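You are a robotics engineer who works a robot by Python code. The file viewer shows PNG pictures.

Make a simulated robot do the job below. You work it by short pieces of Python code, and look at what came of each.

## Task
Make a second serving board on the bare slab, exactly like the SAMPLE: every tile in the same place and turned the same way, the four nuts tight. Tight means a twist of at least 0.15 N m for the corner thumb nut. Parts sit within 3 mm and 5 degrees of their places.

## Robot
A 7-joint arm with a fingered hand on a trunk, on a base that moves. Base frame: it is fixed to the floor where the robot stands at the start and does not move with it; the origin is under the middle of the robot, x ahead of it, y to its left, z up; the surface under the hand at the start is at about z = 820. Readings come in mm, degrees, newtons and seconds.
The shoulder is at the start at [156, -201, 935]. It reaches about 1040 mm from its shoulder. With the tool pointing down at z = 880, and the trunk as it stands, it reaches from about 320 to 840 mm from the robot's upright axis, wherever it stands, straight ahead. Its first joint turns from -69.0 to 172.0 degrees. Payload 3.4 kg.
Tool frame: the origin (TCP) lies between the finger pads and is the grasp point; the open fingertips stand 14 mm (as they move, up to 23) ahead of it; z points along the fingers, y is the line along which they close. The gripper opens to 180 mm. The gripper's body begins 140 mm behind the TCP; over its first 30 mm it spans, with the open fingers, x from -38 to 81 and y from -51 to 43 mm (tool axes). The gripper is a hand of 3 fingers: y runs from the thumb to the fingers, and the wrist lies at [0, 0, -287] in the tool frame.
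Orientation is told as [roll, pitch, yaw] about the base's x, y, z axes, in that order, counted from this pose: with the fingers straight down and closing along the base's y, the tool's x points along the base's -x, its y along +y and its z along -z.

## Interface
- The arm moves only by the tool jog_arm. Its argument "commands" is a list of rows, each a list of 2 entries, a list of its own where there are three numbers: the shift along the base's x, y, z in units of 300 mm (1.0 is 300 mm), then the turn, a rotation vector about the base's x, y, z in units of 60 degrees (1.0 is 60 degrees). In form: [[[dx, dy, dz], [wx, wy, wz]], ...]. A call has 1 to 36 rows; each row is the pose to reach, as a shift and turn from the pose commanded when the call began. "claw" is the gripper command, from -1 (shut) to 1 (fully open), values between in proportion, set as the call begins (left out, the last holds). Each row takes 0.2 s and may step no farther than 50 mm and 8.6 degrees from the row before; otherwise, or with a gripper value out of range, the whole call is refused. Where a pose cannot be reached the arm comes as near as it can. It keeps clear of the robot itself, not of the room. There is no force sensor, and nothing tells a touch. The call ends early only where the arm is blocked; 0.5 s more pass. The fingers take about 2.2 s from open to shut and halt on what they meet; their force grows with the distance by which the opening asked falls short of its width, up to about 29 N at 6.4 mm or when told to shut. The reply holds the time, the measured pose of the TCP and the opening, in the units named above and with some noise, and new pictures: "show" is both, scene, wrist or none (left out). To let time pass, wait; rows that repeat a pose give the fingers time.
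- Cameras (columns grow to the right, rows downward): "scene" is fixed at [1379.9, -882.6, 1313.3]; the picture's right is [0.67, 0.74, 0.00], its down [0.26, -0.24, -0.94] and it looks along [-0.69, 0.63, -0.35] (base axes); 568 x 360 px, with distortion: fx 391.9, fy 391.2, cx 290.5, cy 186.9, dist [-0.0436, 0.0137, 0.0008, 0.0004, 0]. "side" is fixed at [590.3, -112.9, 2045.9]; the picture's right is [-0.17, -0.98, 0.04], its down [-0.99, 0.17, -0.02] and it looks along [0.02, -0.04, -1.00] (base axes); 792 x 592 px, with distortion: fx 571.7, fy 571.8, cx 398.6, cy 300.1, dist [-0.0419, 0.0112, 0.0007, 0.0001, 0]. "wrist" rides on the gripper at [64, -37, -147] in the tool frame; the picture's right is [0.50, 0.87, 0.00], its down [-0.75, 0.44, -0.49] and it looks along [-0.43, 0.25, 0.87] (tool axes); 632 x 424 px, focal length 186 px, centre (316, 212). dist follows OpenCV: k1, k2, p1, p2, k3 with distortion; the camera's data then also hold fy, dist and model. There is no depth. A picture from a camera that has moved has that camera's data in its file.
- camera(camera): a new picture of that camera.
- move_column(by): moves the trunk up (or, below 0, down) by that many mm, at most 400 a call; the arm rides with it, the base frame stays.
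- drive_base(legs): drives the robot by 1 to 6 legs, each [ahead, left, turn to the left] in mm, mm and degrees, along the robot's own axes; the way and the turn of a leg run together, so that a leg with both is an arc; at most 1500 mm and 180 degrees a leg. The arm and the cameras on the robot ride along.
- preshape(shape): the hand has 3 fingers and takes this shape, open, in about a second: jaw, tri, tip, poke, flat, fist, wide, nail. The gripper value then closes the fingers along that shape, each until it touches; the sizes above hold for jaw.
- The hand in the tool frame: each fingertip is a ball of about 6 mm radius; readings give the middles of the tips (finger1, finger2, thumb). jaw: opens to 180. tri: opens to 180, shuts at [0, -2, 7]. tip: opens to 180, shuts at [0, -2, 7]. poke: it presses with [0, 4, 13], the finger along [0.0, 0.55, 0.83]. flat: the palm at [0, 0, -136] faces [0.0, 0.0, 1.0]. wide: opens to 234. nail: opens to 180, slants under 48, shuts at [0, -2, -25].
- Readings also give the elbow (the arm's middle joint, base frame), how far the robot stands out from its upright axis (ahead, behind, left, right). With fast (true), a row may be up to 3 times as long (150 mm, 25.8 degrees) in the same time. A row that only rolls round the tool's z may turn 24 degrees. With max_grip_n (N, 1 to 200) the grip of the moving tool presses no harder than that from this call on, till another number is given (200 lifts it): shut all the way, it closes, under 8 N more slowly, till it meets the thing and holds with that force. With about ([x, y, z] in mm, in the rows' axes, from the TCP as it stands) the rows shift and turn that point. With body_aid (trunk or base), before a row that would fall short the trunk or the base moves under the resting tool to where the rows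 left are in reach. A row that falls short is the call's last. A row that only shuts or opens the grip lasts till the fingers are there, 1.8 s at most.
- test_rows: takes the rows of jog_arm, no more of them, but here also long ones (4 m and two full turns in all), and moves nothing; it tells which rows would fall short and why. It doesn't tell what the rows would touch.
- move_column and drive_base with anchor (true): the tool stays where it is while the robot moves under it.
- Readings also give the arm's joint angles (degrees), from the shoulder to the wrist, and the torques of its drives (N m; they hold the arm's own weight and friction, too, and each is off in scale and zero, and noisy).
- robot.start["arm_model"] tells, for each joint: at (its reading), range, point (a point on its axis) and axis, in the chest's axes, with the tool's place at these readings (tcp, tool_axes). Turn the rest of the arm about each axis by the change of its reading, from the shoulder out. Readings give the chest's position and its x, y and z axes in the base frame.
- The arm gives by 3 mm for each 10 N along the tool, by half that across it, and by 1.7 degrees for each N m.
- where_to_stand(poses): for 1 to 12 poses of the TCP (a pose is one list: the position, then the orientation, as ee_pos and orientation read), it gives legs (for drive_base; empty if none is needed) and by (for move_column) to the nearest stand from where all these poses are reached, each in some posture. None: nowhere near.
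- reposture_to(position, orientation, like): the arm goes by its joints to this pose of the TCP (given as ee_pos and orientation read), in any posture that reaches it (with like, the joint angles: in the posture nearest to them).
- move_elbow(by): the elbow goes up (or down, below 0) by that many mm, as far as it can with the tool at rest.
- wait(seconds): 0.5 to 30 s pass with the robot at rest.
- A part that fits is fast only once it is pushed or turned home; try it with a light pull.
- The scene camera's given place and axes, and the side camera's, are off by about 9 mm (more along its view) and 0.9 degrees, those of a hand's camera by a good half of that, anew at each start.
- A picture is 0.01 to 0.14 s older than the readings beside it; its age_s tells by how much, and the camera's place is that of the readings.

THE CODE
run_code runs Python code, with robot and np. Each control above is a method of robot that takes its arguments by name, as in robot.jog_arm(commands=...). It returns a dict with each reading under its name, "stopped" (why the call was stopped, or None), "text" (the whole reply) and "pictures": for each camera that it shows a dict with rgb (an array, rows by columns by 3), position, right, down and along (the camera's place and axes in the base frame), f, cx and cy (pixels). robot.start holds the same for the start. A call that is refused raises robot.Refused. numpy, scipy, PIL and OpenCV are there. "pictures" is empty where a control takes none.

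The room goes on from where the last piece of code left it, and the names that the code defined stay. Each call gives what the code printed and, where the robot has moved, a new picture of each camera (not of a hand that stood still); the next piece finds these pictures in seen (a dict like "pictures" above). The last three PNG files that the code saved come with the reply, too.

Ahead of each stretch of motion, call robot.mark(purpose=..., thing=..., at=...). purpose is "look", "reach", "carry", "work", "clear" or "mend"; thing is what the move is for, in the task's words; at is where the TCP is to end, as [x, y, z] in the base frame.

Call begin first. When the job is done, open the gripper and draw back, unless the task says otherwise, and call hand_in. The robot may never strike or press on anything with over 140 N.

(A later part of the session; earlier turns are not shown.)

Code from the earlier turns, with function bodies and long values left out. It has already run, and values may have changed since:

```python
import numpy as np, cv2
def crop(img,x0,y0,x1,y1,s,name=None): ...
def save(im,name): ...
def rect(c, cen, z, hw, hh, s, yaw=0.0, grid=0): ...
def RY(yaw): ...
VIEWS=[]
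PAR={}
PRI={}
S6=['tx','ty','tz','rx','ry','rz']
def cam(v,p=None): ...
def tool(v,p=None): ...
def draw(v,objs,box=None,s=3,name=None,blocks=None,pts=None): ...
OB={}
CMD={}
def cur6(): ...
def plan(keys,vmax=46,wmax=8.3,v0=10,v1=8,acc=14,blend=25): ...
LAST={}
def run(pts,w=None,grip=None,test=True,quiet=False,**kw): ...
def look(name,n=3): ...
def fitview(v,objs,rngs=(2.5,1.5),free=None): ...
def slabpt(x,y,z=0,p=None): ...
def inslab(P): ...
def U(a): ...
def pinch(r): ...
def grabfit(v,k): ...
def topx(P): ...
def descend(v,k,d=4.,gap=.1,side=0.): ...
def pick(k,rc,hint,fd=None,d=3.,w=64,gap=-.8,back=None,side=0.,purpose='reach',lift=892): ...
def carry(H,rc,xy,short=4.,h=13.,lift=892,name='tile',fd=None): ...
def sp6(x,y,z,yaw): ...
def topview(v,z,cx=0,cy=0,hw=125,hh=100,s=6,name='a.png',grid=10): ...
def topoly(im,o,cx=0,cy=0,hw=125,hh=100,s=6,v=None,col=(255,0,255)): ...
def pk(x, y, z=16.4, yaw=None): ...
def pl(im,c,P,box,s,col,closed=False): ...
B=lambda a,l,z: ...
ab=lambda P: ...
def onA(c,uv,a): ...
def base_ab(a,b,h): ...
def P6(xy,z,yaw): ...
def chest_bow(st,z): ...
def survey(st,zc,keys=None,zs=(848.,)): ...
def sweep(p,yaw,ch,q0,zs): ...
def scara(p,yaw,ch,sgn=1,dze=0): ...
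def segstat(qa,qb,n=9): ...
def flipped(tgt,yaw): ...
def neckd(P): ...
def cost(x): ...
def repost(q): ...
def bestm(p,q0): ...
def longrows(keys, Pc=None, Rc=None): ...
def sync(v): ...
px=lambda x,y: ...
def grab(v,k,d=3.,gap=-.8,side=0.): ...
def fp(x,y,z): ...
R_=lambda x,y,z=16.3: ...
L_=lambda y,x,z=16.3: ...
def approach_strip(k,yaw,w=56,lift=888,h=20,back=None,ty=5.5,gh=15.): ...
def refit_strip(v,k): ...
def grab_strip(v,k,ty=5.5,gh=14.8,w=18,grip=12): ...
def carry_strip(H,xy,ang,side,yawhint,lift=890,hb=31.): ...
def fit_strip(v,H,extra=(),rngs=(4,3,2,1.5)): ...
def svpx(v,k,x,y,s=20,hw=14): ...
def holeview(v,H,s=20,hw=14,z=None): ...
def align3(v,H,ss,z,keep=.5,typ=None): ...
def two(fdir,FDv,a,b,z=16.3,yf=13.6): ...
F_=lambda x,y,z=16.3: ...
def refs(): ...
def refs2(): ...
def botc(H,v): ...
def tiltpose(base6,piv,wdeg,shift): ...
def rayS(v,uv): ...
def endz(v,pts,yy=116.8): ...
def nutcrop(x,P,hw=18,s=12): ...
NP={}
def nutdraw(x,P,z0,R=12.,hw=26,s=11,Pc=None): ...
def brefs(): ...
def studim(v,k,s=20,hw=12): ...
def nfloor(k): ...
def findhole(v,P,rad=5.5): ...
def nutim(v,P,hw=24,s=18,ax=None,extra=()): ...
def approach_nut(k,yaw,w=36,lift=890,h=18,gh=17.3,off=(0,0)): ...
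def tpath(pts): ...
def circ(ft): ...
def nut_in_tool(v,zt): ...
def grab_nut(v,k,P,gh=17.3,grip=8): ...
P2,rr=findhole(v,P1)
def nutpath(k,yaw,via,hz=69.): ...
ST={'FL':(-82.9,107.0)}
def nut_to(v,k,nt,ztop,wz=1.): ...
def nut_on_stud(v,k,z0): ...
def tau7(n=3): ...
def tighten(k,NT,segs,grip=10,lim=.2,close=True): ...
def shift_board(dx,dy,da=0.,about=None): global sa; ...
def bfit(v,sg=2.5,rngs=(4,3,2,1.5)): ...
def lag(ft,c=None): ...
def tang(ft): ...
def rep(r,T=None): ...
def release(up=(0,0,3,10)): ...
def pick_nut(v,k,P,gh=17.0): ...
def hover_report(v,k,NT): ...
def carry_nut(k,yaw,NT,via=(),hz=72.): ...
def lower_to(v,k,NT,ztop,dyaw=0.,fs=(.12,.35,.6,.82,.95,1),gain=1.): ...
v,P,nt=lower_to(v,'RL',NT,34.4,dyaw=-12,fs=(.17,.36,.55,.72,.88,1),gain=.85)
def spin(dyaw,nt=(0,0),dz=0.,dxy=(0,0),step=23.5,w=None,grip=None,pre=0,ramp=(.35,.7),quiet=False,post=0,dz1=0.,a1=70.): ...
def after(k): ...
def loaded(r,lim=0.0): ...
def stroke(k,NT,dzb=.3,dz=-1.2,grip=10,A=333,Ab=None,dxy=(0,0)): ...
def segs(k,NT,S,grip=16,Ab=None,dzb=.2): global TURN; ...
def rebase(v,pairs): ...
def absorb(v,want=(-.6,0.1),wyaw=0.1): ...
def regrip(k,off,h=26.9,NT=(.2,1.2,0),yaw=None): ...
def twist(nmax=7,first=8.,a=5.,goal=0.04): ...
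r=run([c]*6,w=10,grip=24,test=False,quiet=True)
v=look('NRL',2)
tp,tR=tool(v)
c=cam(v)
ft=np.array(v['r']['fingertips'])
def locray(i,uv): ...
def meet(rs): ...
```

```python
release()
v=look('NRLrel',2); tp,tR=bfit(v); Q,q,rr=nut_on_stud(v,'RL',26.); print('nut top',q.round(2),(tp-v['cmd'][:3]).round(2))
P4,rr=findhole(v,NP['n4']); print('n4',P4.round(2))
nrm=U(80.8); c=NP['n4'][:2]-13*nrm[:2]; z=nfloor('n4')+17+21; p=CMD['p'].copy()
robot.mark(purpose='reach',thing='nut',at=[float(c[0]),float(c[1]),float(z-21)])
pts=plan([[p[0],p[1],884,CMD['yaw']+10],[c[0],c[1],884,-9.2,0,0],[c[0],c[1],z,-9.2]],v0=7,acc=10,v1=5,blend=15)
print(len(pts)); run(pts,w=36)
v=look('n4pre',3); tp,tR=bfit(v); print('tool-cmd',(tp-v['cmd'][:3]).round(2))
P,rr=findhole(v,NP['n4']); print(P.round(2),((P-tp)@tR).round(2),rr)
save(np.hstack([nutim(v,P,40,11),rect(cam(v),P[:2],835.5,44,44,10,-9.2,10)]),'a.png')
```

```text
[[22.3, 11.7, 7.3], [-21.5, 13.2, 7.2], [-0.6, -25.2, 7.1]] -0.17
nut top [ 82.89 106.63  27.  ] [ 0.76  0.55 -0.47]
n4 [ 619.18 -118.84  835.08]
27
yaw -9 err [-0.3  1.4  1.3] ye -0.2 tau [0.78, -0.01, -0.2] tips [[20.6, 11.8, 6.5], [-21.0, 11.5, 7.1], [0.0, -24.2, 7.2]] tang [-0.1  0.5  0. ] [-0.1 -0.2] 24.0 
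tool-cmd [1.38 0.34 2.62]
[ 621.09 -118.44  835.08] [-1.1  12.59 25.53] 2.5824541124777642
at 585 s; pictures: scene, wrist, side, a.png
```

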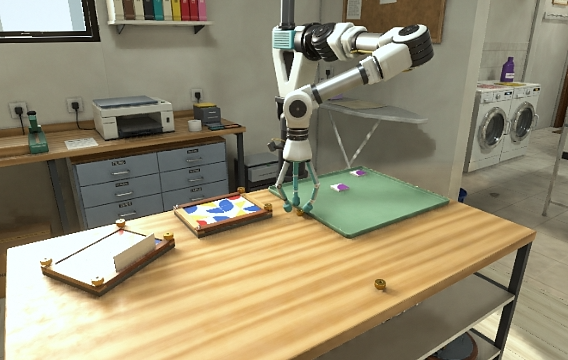

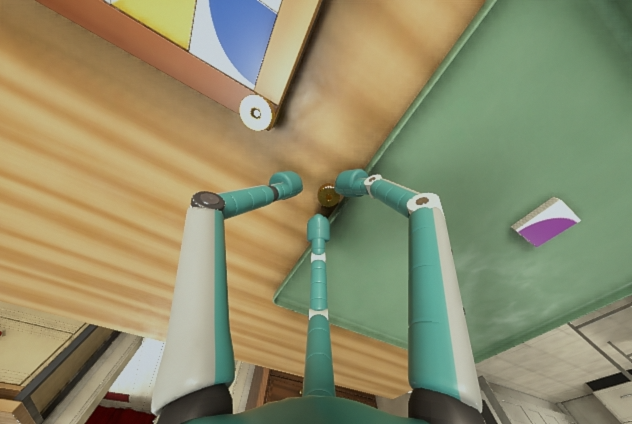

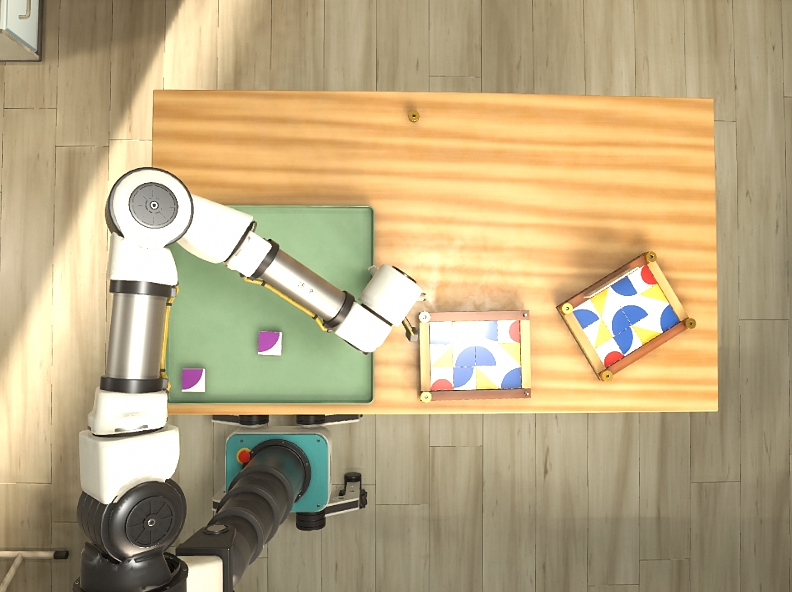

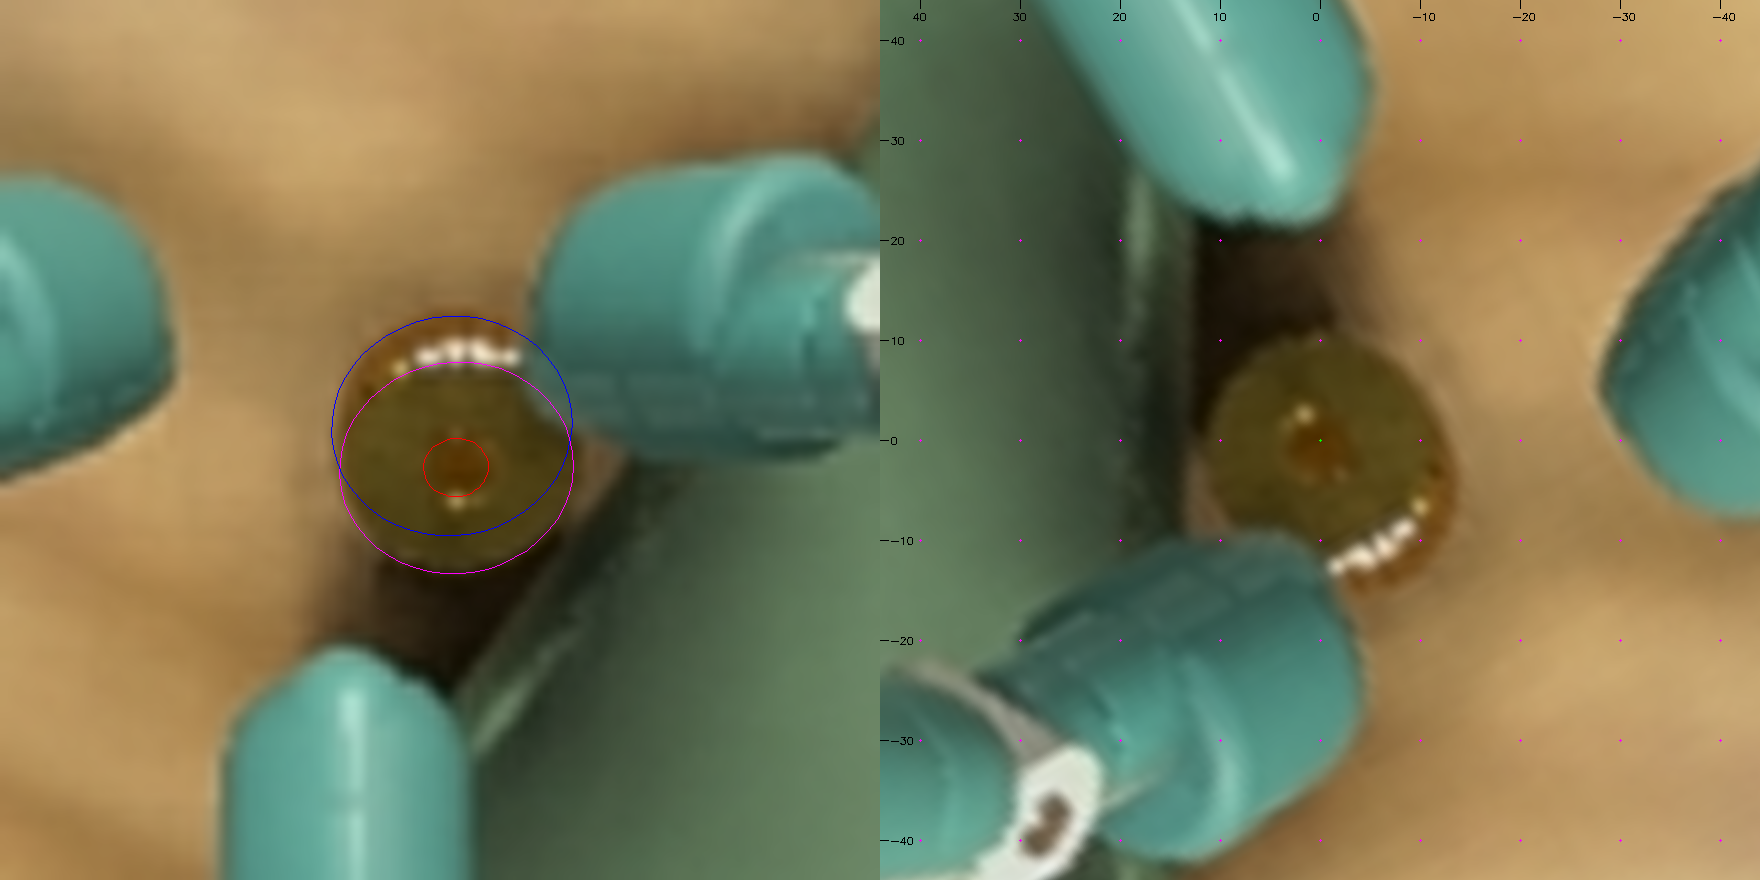

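```python
for s in S6: PAR[v['name']+'_'+s]=0.
for s in('tx','ty','tz'): PRI[v['name']+'_'+s]=(0,.6)
PRI[v['name']+'_rz']=(0,.15)
tp,tR=tool(v); print('unfitted tool-cmd',(tp-v['cmd'][:3]).round(2)); P,rr=findhole(v,NP['n4']); print(P.round(2),((P-tp)@tR).round(2))
bl,sd=fitview(v,brefs()+[OB['P1'],OB['P2']],(3,2,1.5)); tp,tR=tool(v); print('tool-cmd',(tp-v['cmd'][:3]).round(2))
P,rr=findhole(v,NP['n4']); print(P.round(2),((P-tp)@tR).round(2),rr)
draw(v,brefs()+[OB['P1'],OB['P2']],s=3,name='a.png'); save(nutim(v,slabpt(*ST['RL'],26.2),30,14),'b.png')
```

```text
unfitted tool-cmd [-0.24  0.    1.11]
[ 618.73 -119.06  835.08] [-0.54 12.17 24.03]
tool-cmd [0.15 0.5  0.88]
[ 619.02 -118.66  835.08] [-0.44 12.09 23.78] 2.532377515615527
at 585 s; pictures: a.png, b.png
```

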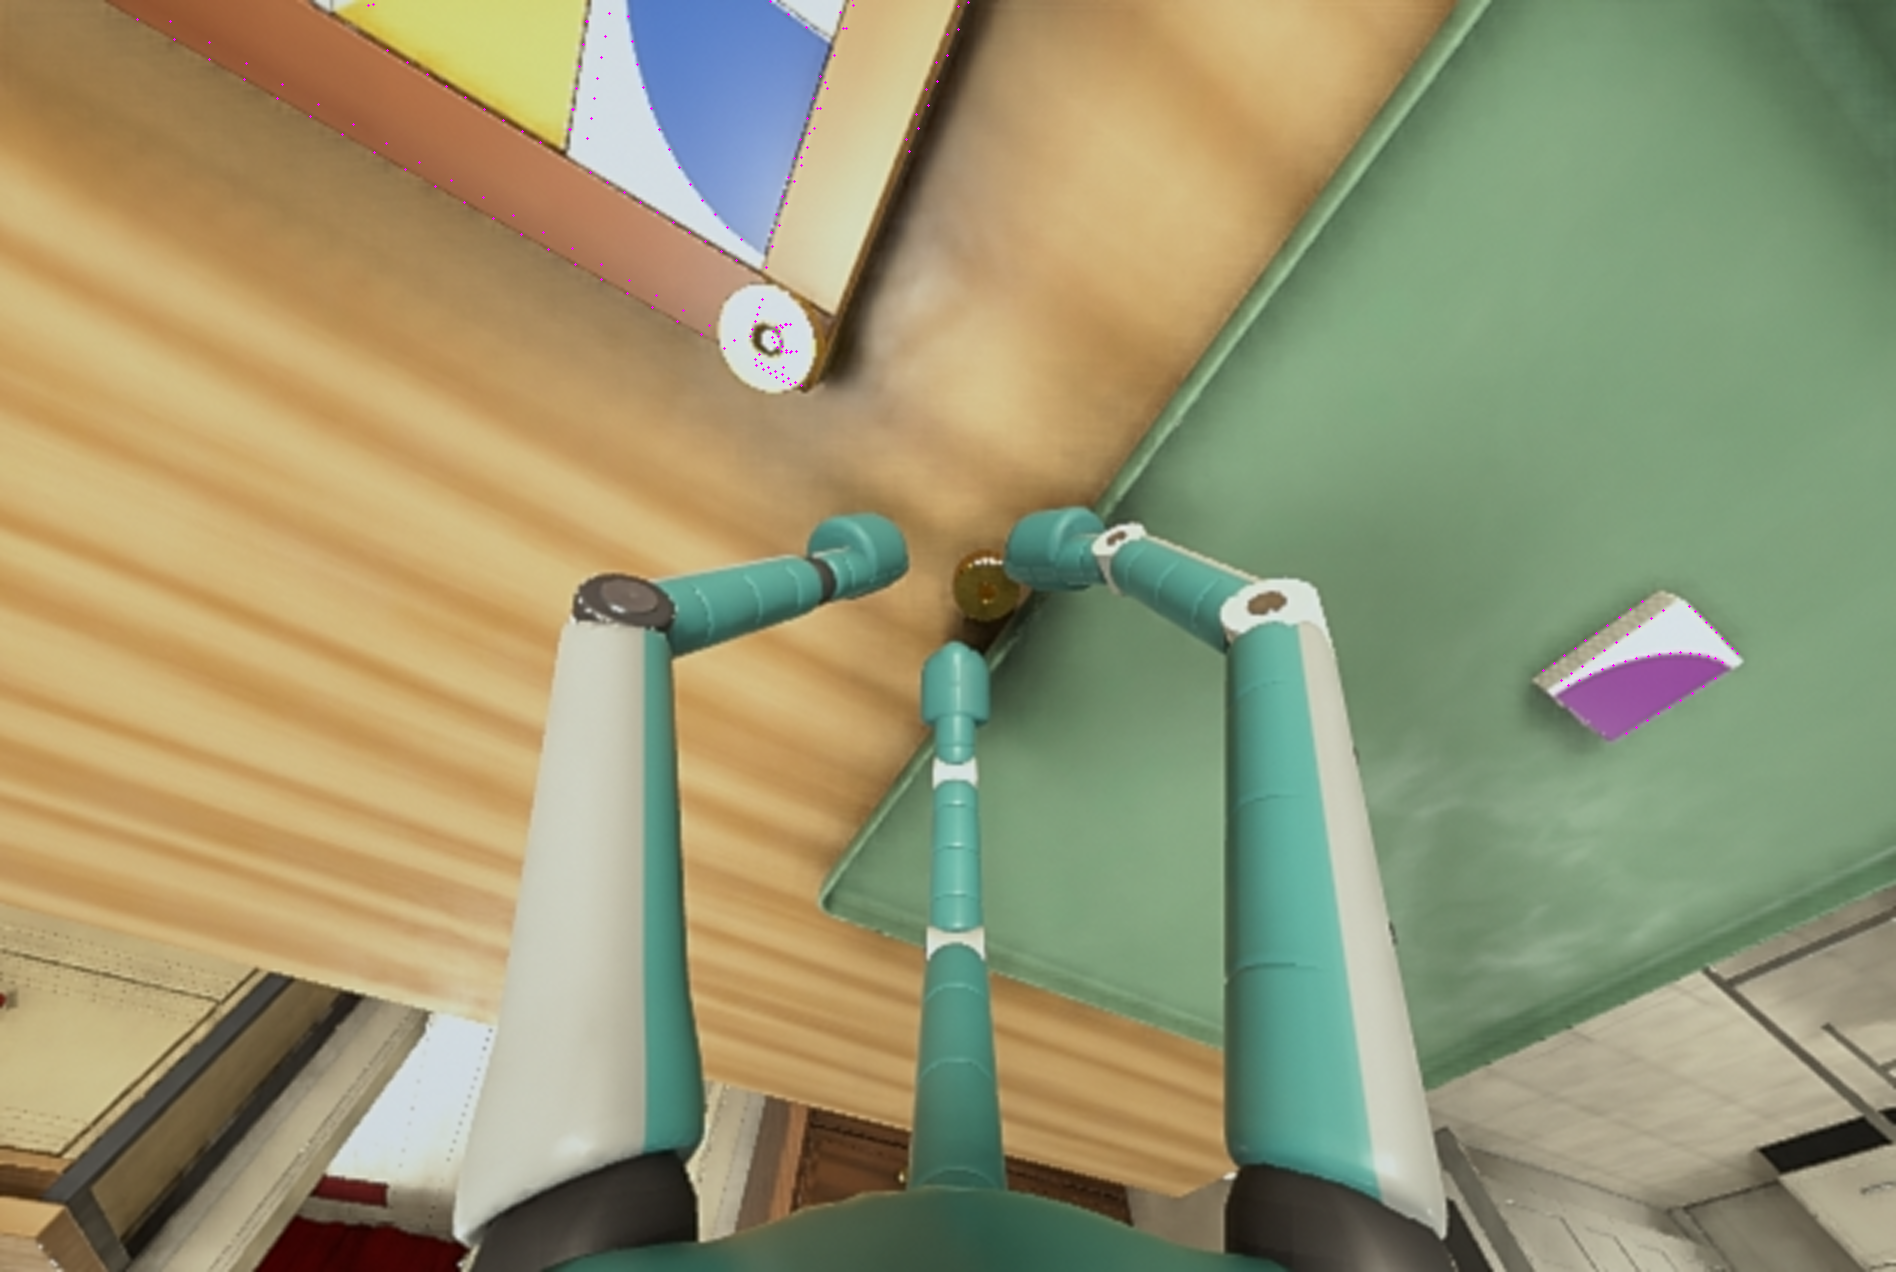

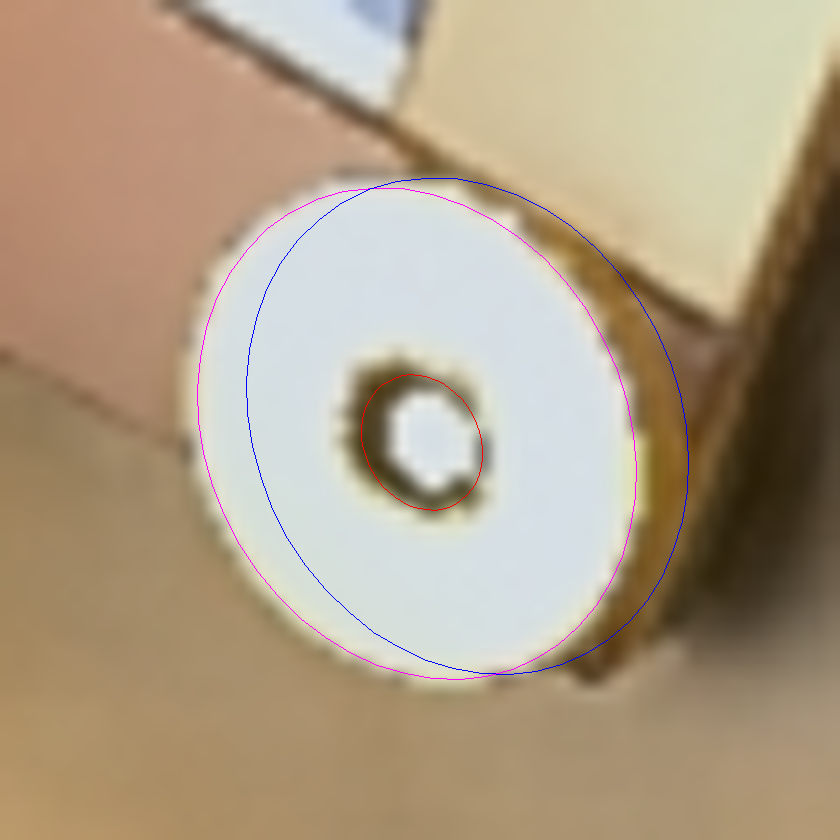

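```python
c=cur6(); c[:2]+=(RY(CMD['yaw'])@[-.1,-1.3,0])[:2]; z0=c[2]; z1=nfloor('n4')+17.2
r=run([np.r_[c[:2],z0+(z1-z0)*f,c[3:]] for f in(.12,.35,.58,.78,.92,1)],test=False)
def rfit(v):
    bl,sd=fitview(v,brefs()+[OB['P1'],OB['P2']],(3,2,1.5)); tp,tR=tool(v); print('tool-cmd',(tp-v['cmd'][:3]).round(2),'height %.1f'%(tp[2]-819.98)); return tp,tR
v=look('n4dn',3); tp,tR=rfit(v); P,rr=findhole(v,P); print(P.round(2),((P-tp)@tR).round(2),rr)
save(np.hstack([nutim(v,P,40,11),rect(cam(v),P[:2],835.5,44,44,10,-9.2,10)]),'a.png')
```

```text
yaw -9 err [0.7 0.6 0. ] ye -0.3 tau [0.73, -0.02, -0.16] tips [[20.6, 11.8, 6.5], [-21.0, 11.5, 7.1], [0.0, -24.2, 7.2]] tang [-0.1  0.5  0. ] [-0.1 -0.2] 24.0 
tool-cmd [0.92 0.77 0.08] height 17.3
[ 618.62 -118.32  835.08] [ 0.83 13.27  2.19] 2.70949063759101
at 587 s; pictures: scene, wrist, side, a.png
```

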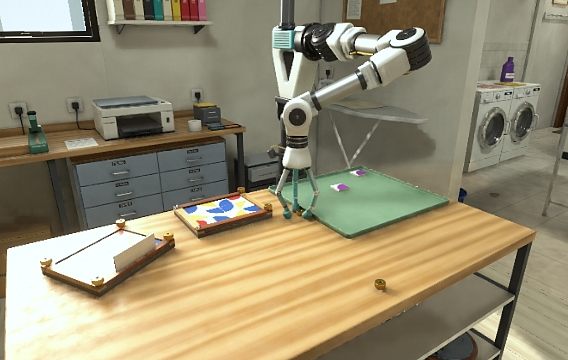

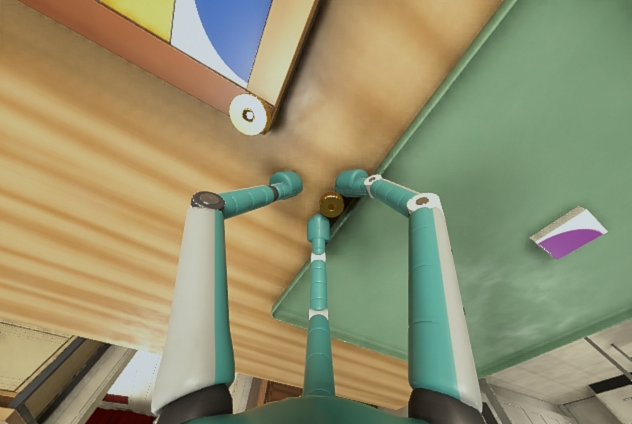

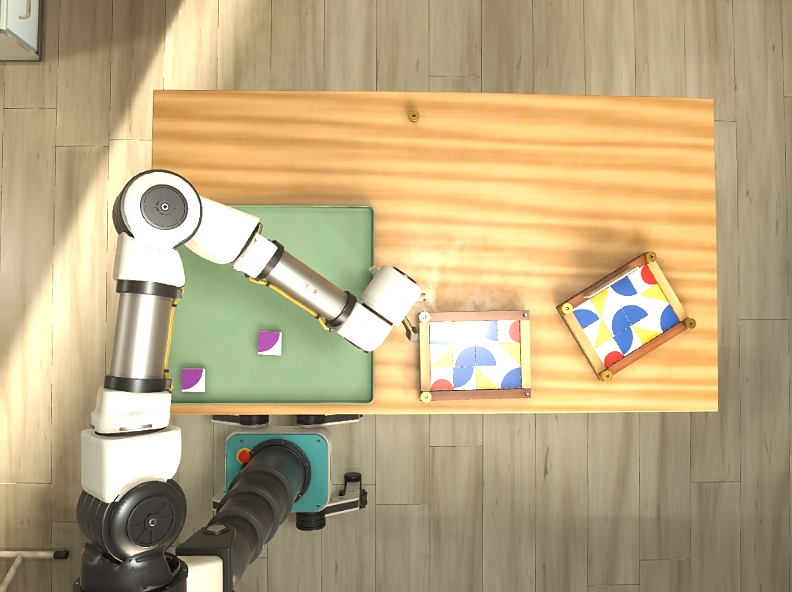

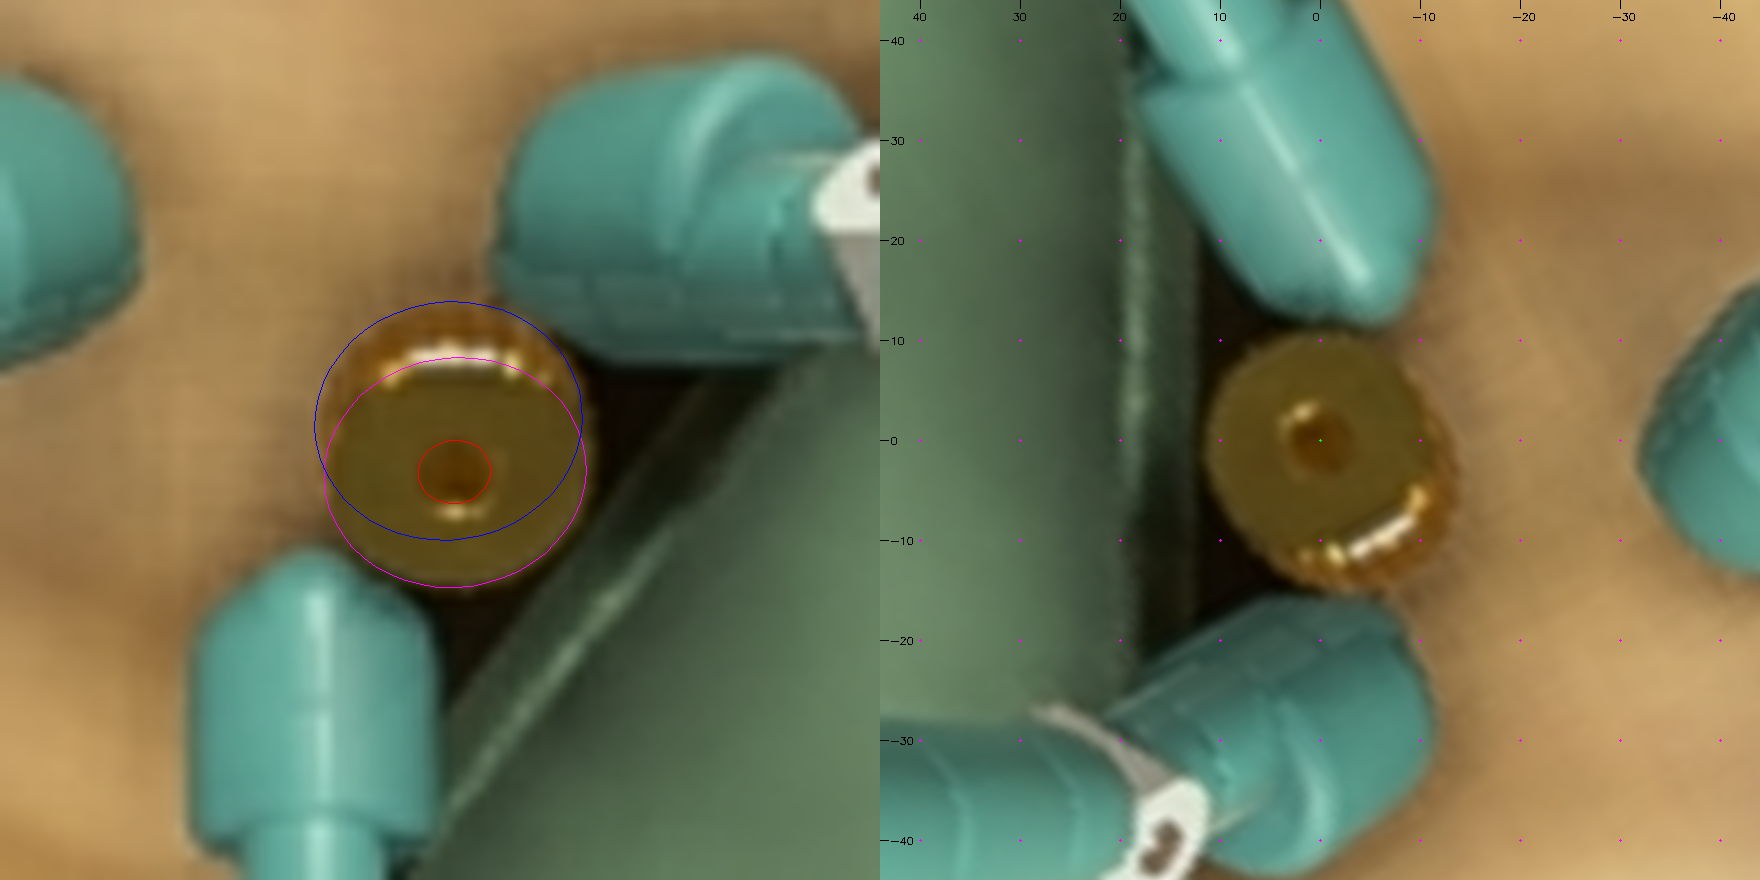

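```python
R_=RY(CMD['yaw']); c=cur6(); T=lambda x,y,z=0: c+np.r_[R_@[x,y,z],0,0,0]
r=run([T(.3,.6),T(.6,1.5),T(.7,2.2),T(.7,2.4),T(.7,2.4)],w=22,grip=5,test=False)
v=look('n4pin',2); P1,rr=findhole(v,P); tp,tR=tool(v); print(((P1-tp)@tR).round(2))
ft=np.array(r['fingertips']); assert ft[0,0]-ft[1,0]>29.5
e=T(.7,-12.); robot.mark(purpose='work',thing='nut',at=[float(x) for x in e[:3]])
r=run([T(.7,y) for y in(1,-2,-6,-10,-12)],test=False)
v=look('n4sl',3); tp,tR=rfit(v); P,rr=findhole(v,np.r_[(tp+tR@((P1-tool(VIEWS[-2])[0])@tR))[:2],835.08]); print(P.round(2),((P-tp)@tR).round(2),rr)
save(np.hstack([nutim(v,P,40,11),rect(cam(v),P[:2],835.5,44,44,10,-9.2,10)]),'a.png')
```

```text
yaw -9 err [ 0.7 -0.6  0.2] ye -0.3 tau [0.6, 0.17, -0.2] tips [[16.1, 9.4, 8.0], [-16.8, 10.1, 8.2], [0.1, -18.3, 7.5]] tang [ 0.1 -0.3  0.1] [-0.5  0.5] 18.9 
[ 0.34 13.79  2.59]
yaw -9 err [-0.7  0.2 -0.2] ye -0.2 tau [0.87, -0.11, -0.21] tips [[14.8, 7.5, 7.9], [-16.5, 7.6, 7.9], [0.1, -18.3, 7.5]] tang [-0.9  1.7  0.1] [-0.9 -0.7] 17.7 
tool-cmd [ 0.25 -0.53 -0.42] height 16.8
[ 616.13 -131.62  835.08] [ 0.02 13.13  1.71] 2.386098630263677
at 590 s; pictures: scene, wrist, side, a.png
```

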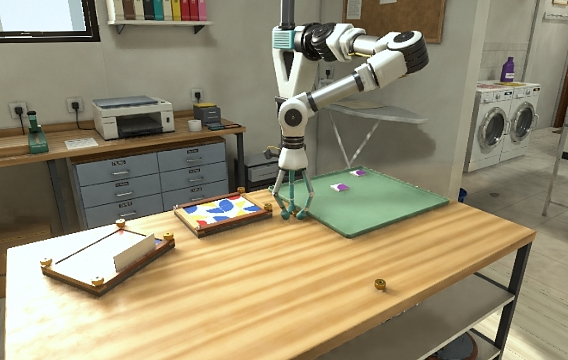

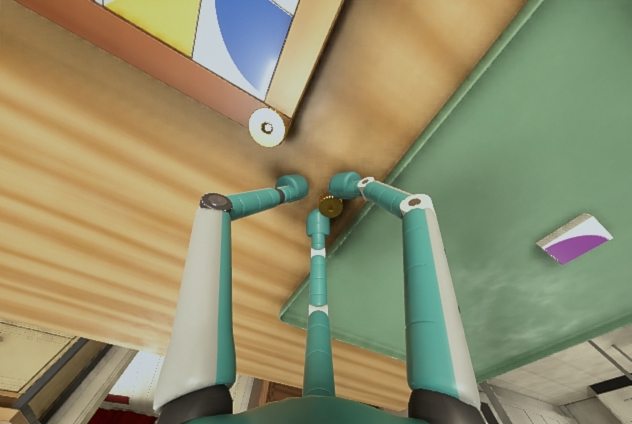

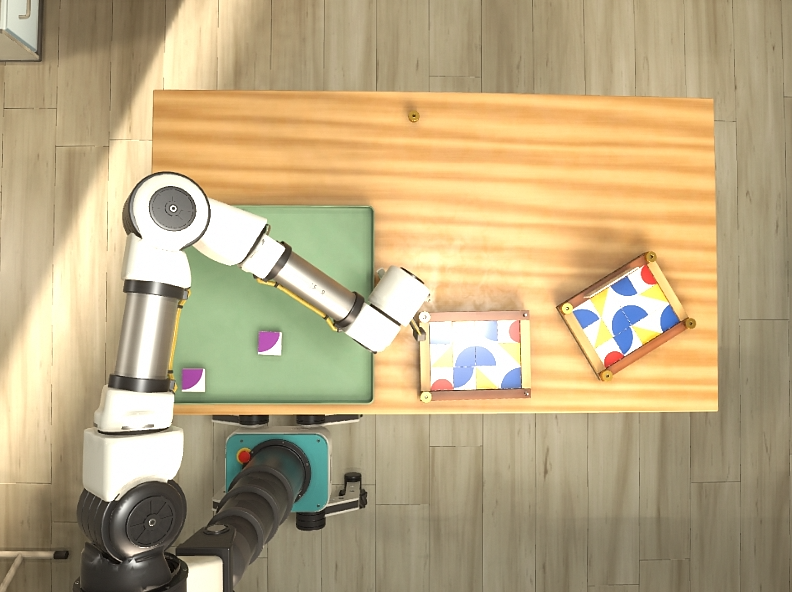

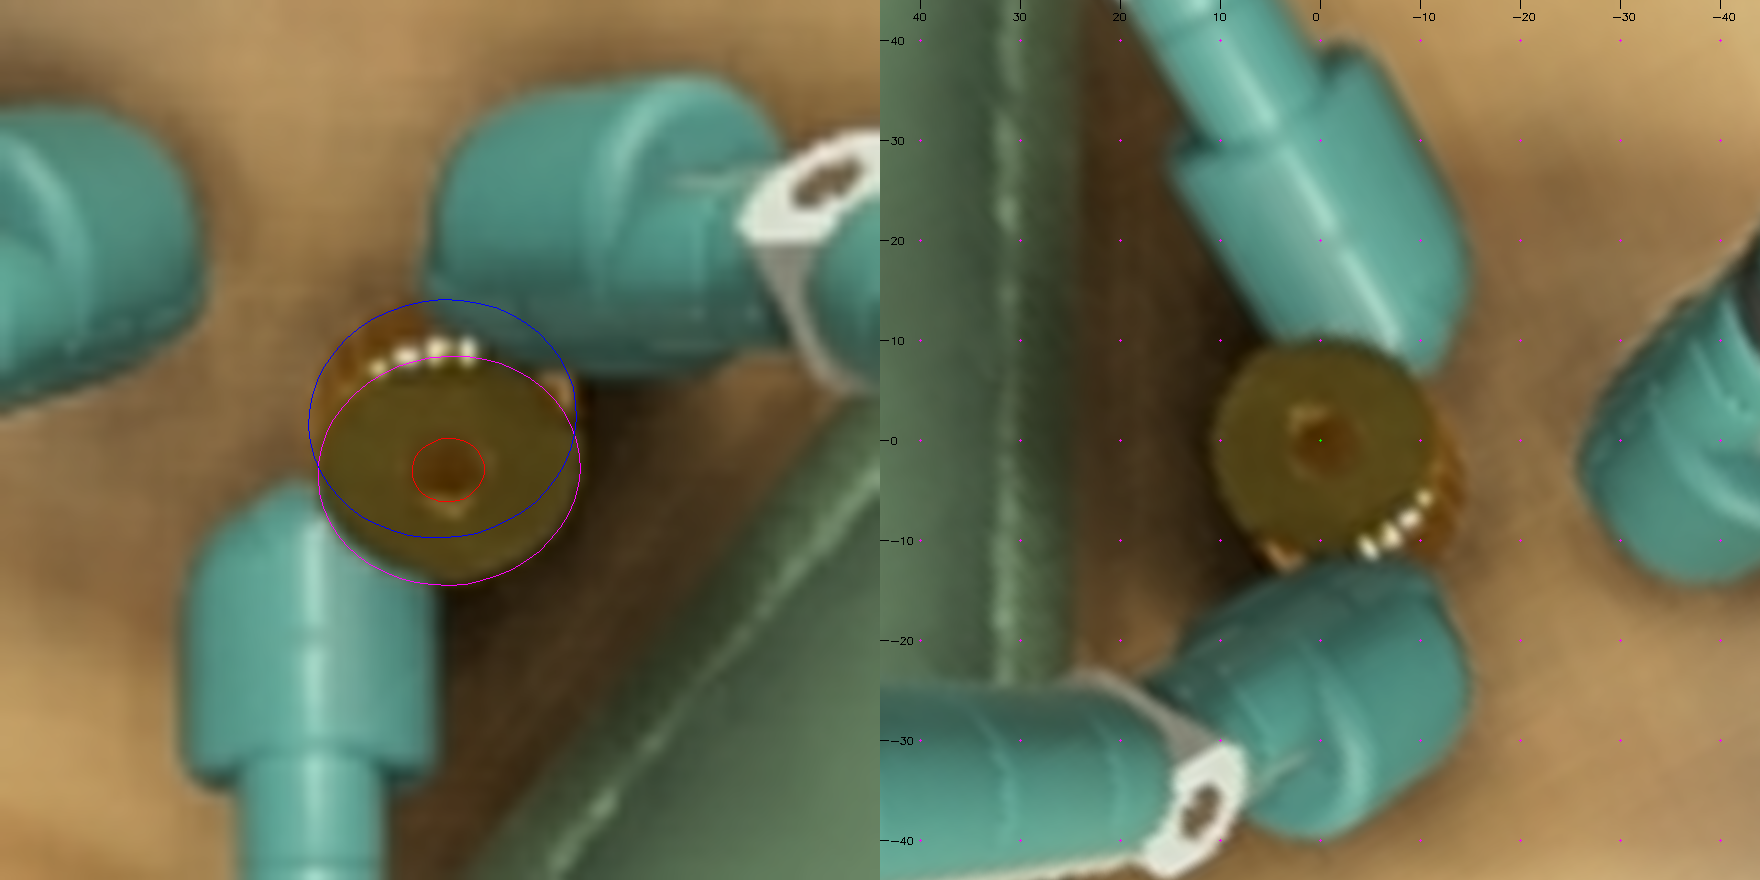

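```python
c=cur6(); e=T(0,12.); robot.mark(purpose='reach',thing='nut',at=[float(x) for x in e[:3]])
r=run([T(0,y,-.2) for y in(0,.5,3,7,10.5,12)],w=35,test=False)
v1=look('n4dn',2); tp,tR=rfit(v1); P1,rr=findhole(v1,P); s=(P1-tp)@tR; print(s.round(2))
assert np.linalg.norm(s[:2])<3.5
r=run([cur6()]*5,w=0,grip=8,test=False)
v=look('n4gr',3); tp,tR=rfit(v); P2,rr=findhole(v,P1); nt=(P2-tp)@tR; print('nut in tool',nt.round(2),P2.round(2),rr)
save(np.hstack([nutim(v1,P1),nutim(v,P2)]),'a.png')
```

```text
yaw -9 err [-0.1  0.9 -0.3] ye -0.3 tau [0.7, -0.06, -0.22] tips [[22.4, 12.2, 8.0], [-20.9, 12.3, 6.6], [0.1, -24.0, 6.9]] tang [-0.6 -0.2  0.1] [0.7 0.6] 24.6 
tool-cmd [ 0.16  0.61 -0.36] height 17.0
[0.75 3.66 1.94]
Traceback (most recent call last):
  File "code223", line 4, in <module>
    assert np.linalg.norm(s[:2])<3.5
           ^^^^^^^^^^^^^^^^^^^^^^^^^
AssertionError
at 592 s; pictures: scene, wrist, side
```

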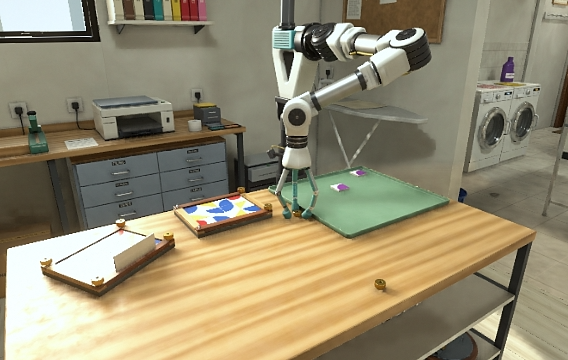

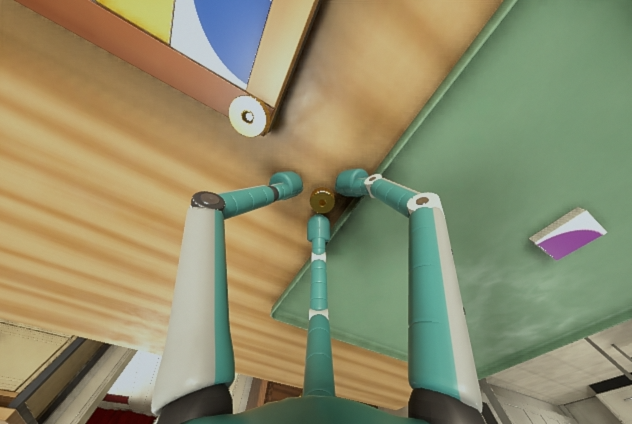

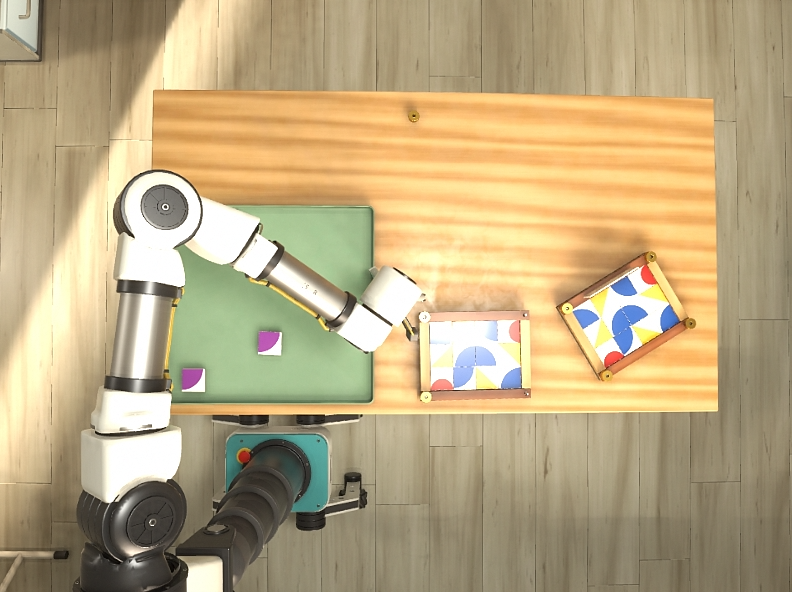

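```python
c=cur6()
r=run([T(.2,.6),T(.4,1.5),T(.5,2),T(.5,2),T(.5,2),T(.5,2)],w=0,grip=8,test=False)
v=look('n4gr',3); tp,tR=rfit(v); P2,rr=findhole(v,P1); nt=(P2-tp)@tR; print('nut in tool',nt.round(2),P2.round(2),rr)
save(np.hstack([nutim(v1,P1),nutim(v,P2)]),'a.png')
NT=np.r_[(nt[:2]+circ(r['fingertips'])[0])/2,nt[2]]; print(NT,r['joint angles'])
for yaw in(100,110,120):
    pts=nutpath('FR',yaw,[],72.); print(yaw,len(pts),tpath(pts))
```

```text
yaw -9 err [-0.2  0.2 -0.4] ye -0.3 tau [0.62, 0.11, -0.2] tips [[12.7, 8.0, 7.1], [-15.3, 8.2, 6.7], [-0.2, -12.3, 5.5]] tang [ 0.6  0.5 -0.2] [-1.3  2.7] 15.0 
tool-cmd [ 0.19  0.29 -0.03] height 17.4
nut in tool [-0.2   3.68  2.27] [ 616.5  -126.26  835.08] 2.6395185136476975
[-0.76996186  3.17851888  2.26771894] [-43.3, 90.9, -104.7, 121.9, 107.5, 63.7, -35.5]
100 19 every row is in reach
110 20 every row is in reach
120 21 every row is in reach
at 594 s; pictures: scene, wrist, side, a.png
```

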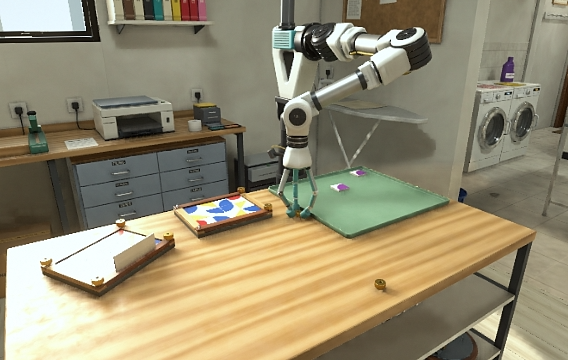

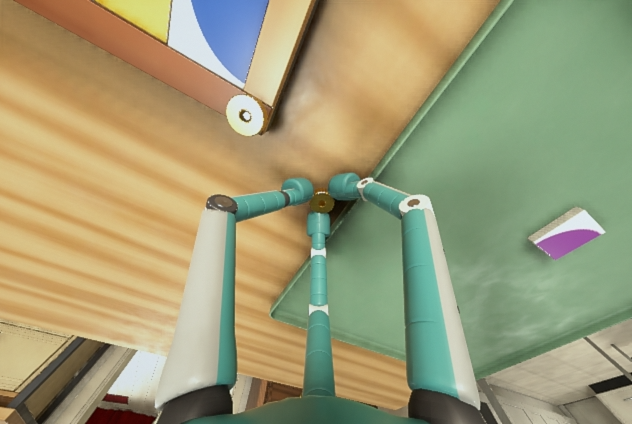

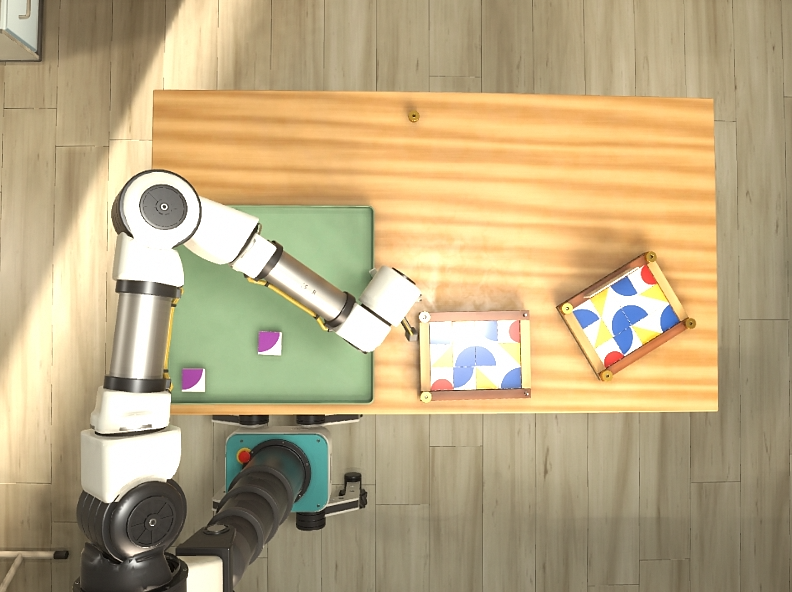

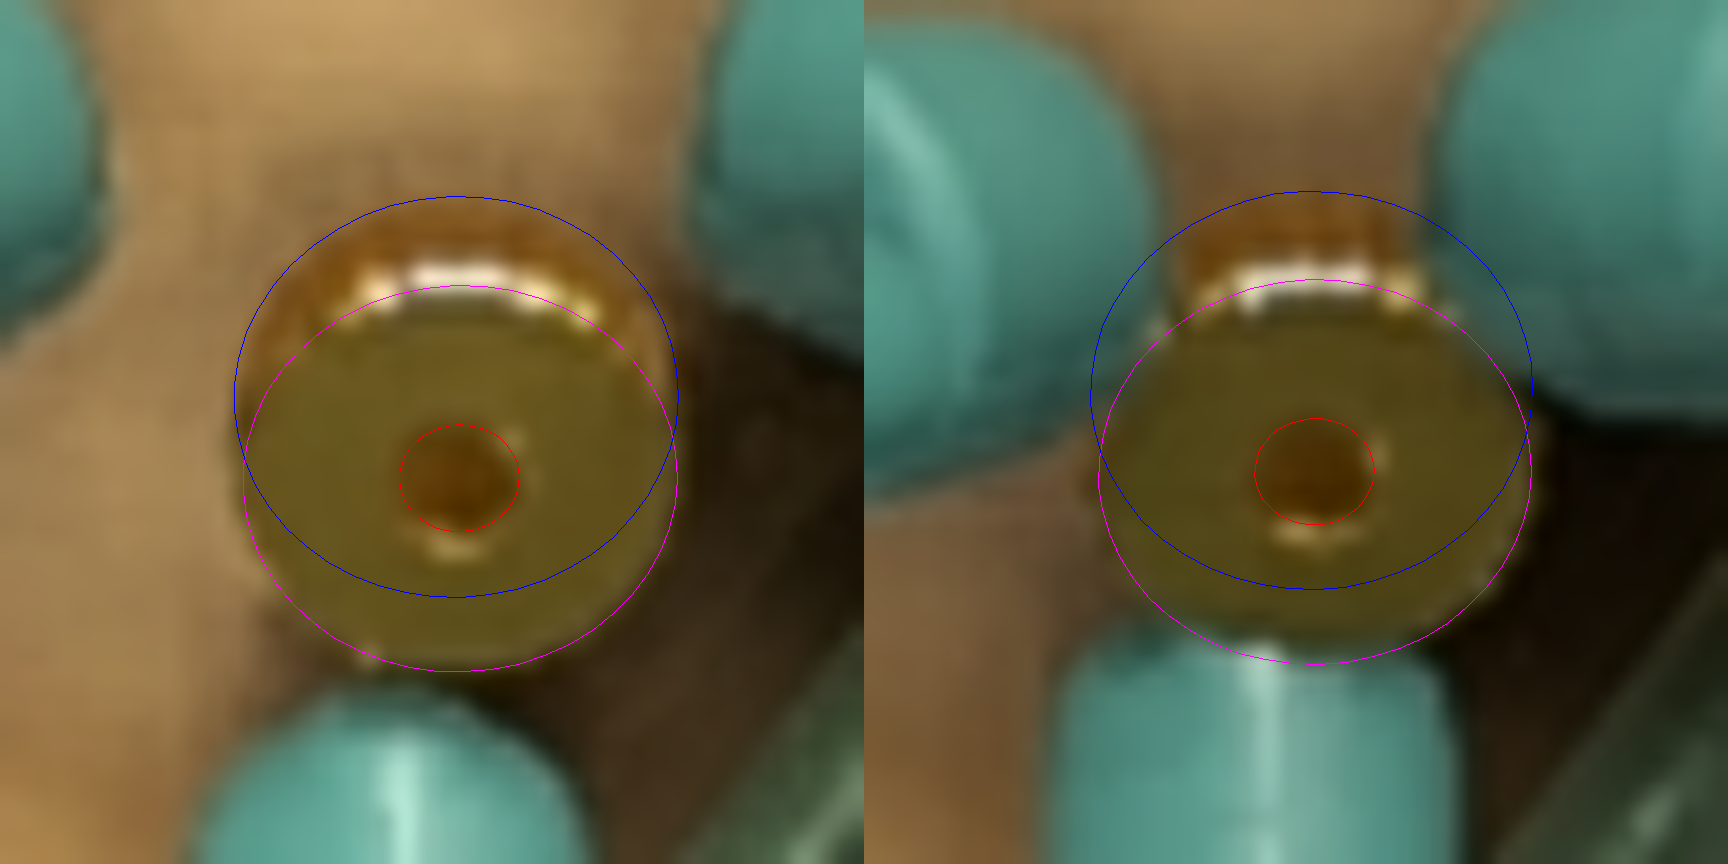

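```python
NT=np.array([-.5,3.3,2.3]); OFFS=np.array([0.,0.,-1.2])
v=carry_nut('FR',105.,NT); P,nt=hover_report(v,'FR',NT); print(v['r']['joint angles'])
draw(v,brefs(),box=[60,0,430,300],s=5,name='b.png')
save(np.hstack([nutim(v,P,20,22),studim(v,'FR',44,10)[0]]),'a.png')
```

```text
after lift [[15.5, 6.4, 7.9], [-15.3, 8.2, 6.7], [-0.2, -12.3, 5.5]] (array([-0.11788752,  3.57170236]), np.float64(15.87191476367046))
yaw 105 err [-0.5  0.2 -0.1] ye 0.2 tau [0.75, 0.15, -0.25] tips [[13.9, 6.5, 6.4], [-15.1, 7.1, 6.3], [0.1, -12.5, 6.3]] tang [-1.3  1.4  0.1] [-0.7  2.6] 15.1 
tool-cmd [ 0.59 -0.08 -2.36] tilt [ 0.23  0.13 -0.1 ] tool in slab [ -78.84 -105.96   70.84] q7 -151.2
nut in tool [-0.15  2.54  2.3 ] in slab [ -81.23 -106.83   68.54] r 3.05
[-60.4, 39.5, -119.3, 83.1, 113.3, 96.6, -151.2]
at 600 s; pictures: scene, wrist, side, b.png, a.png
```

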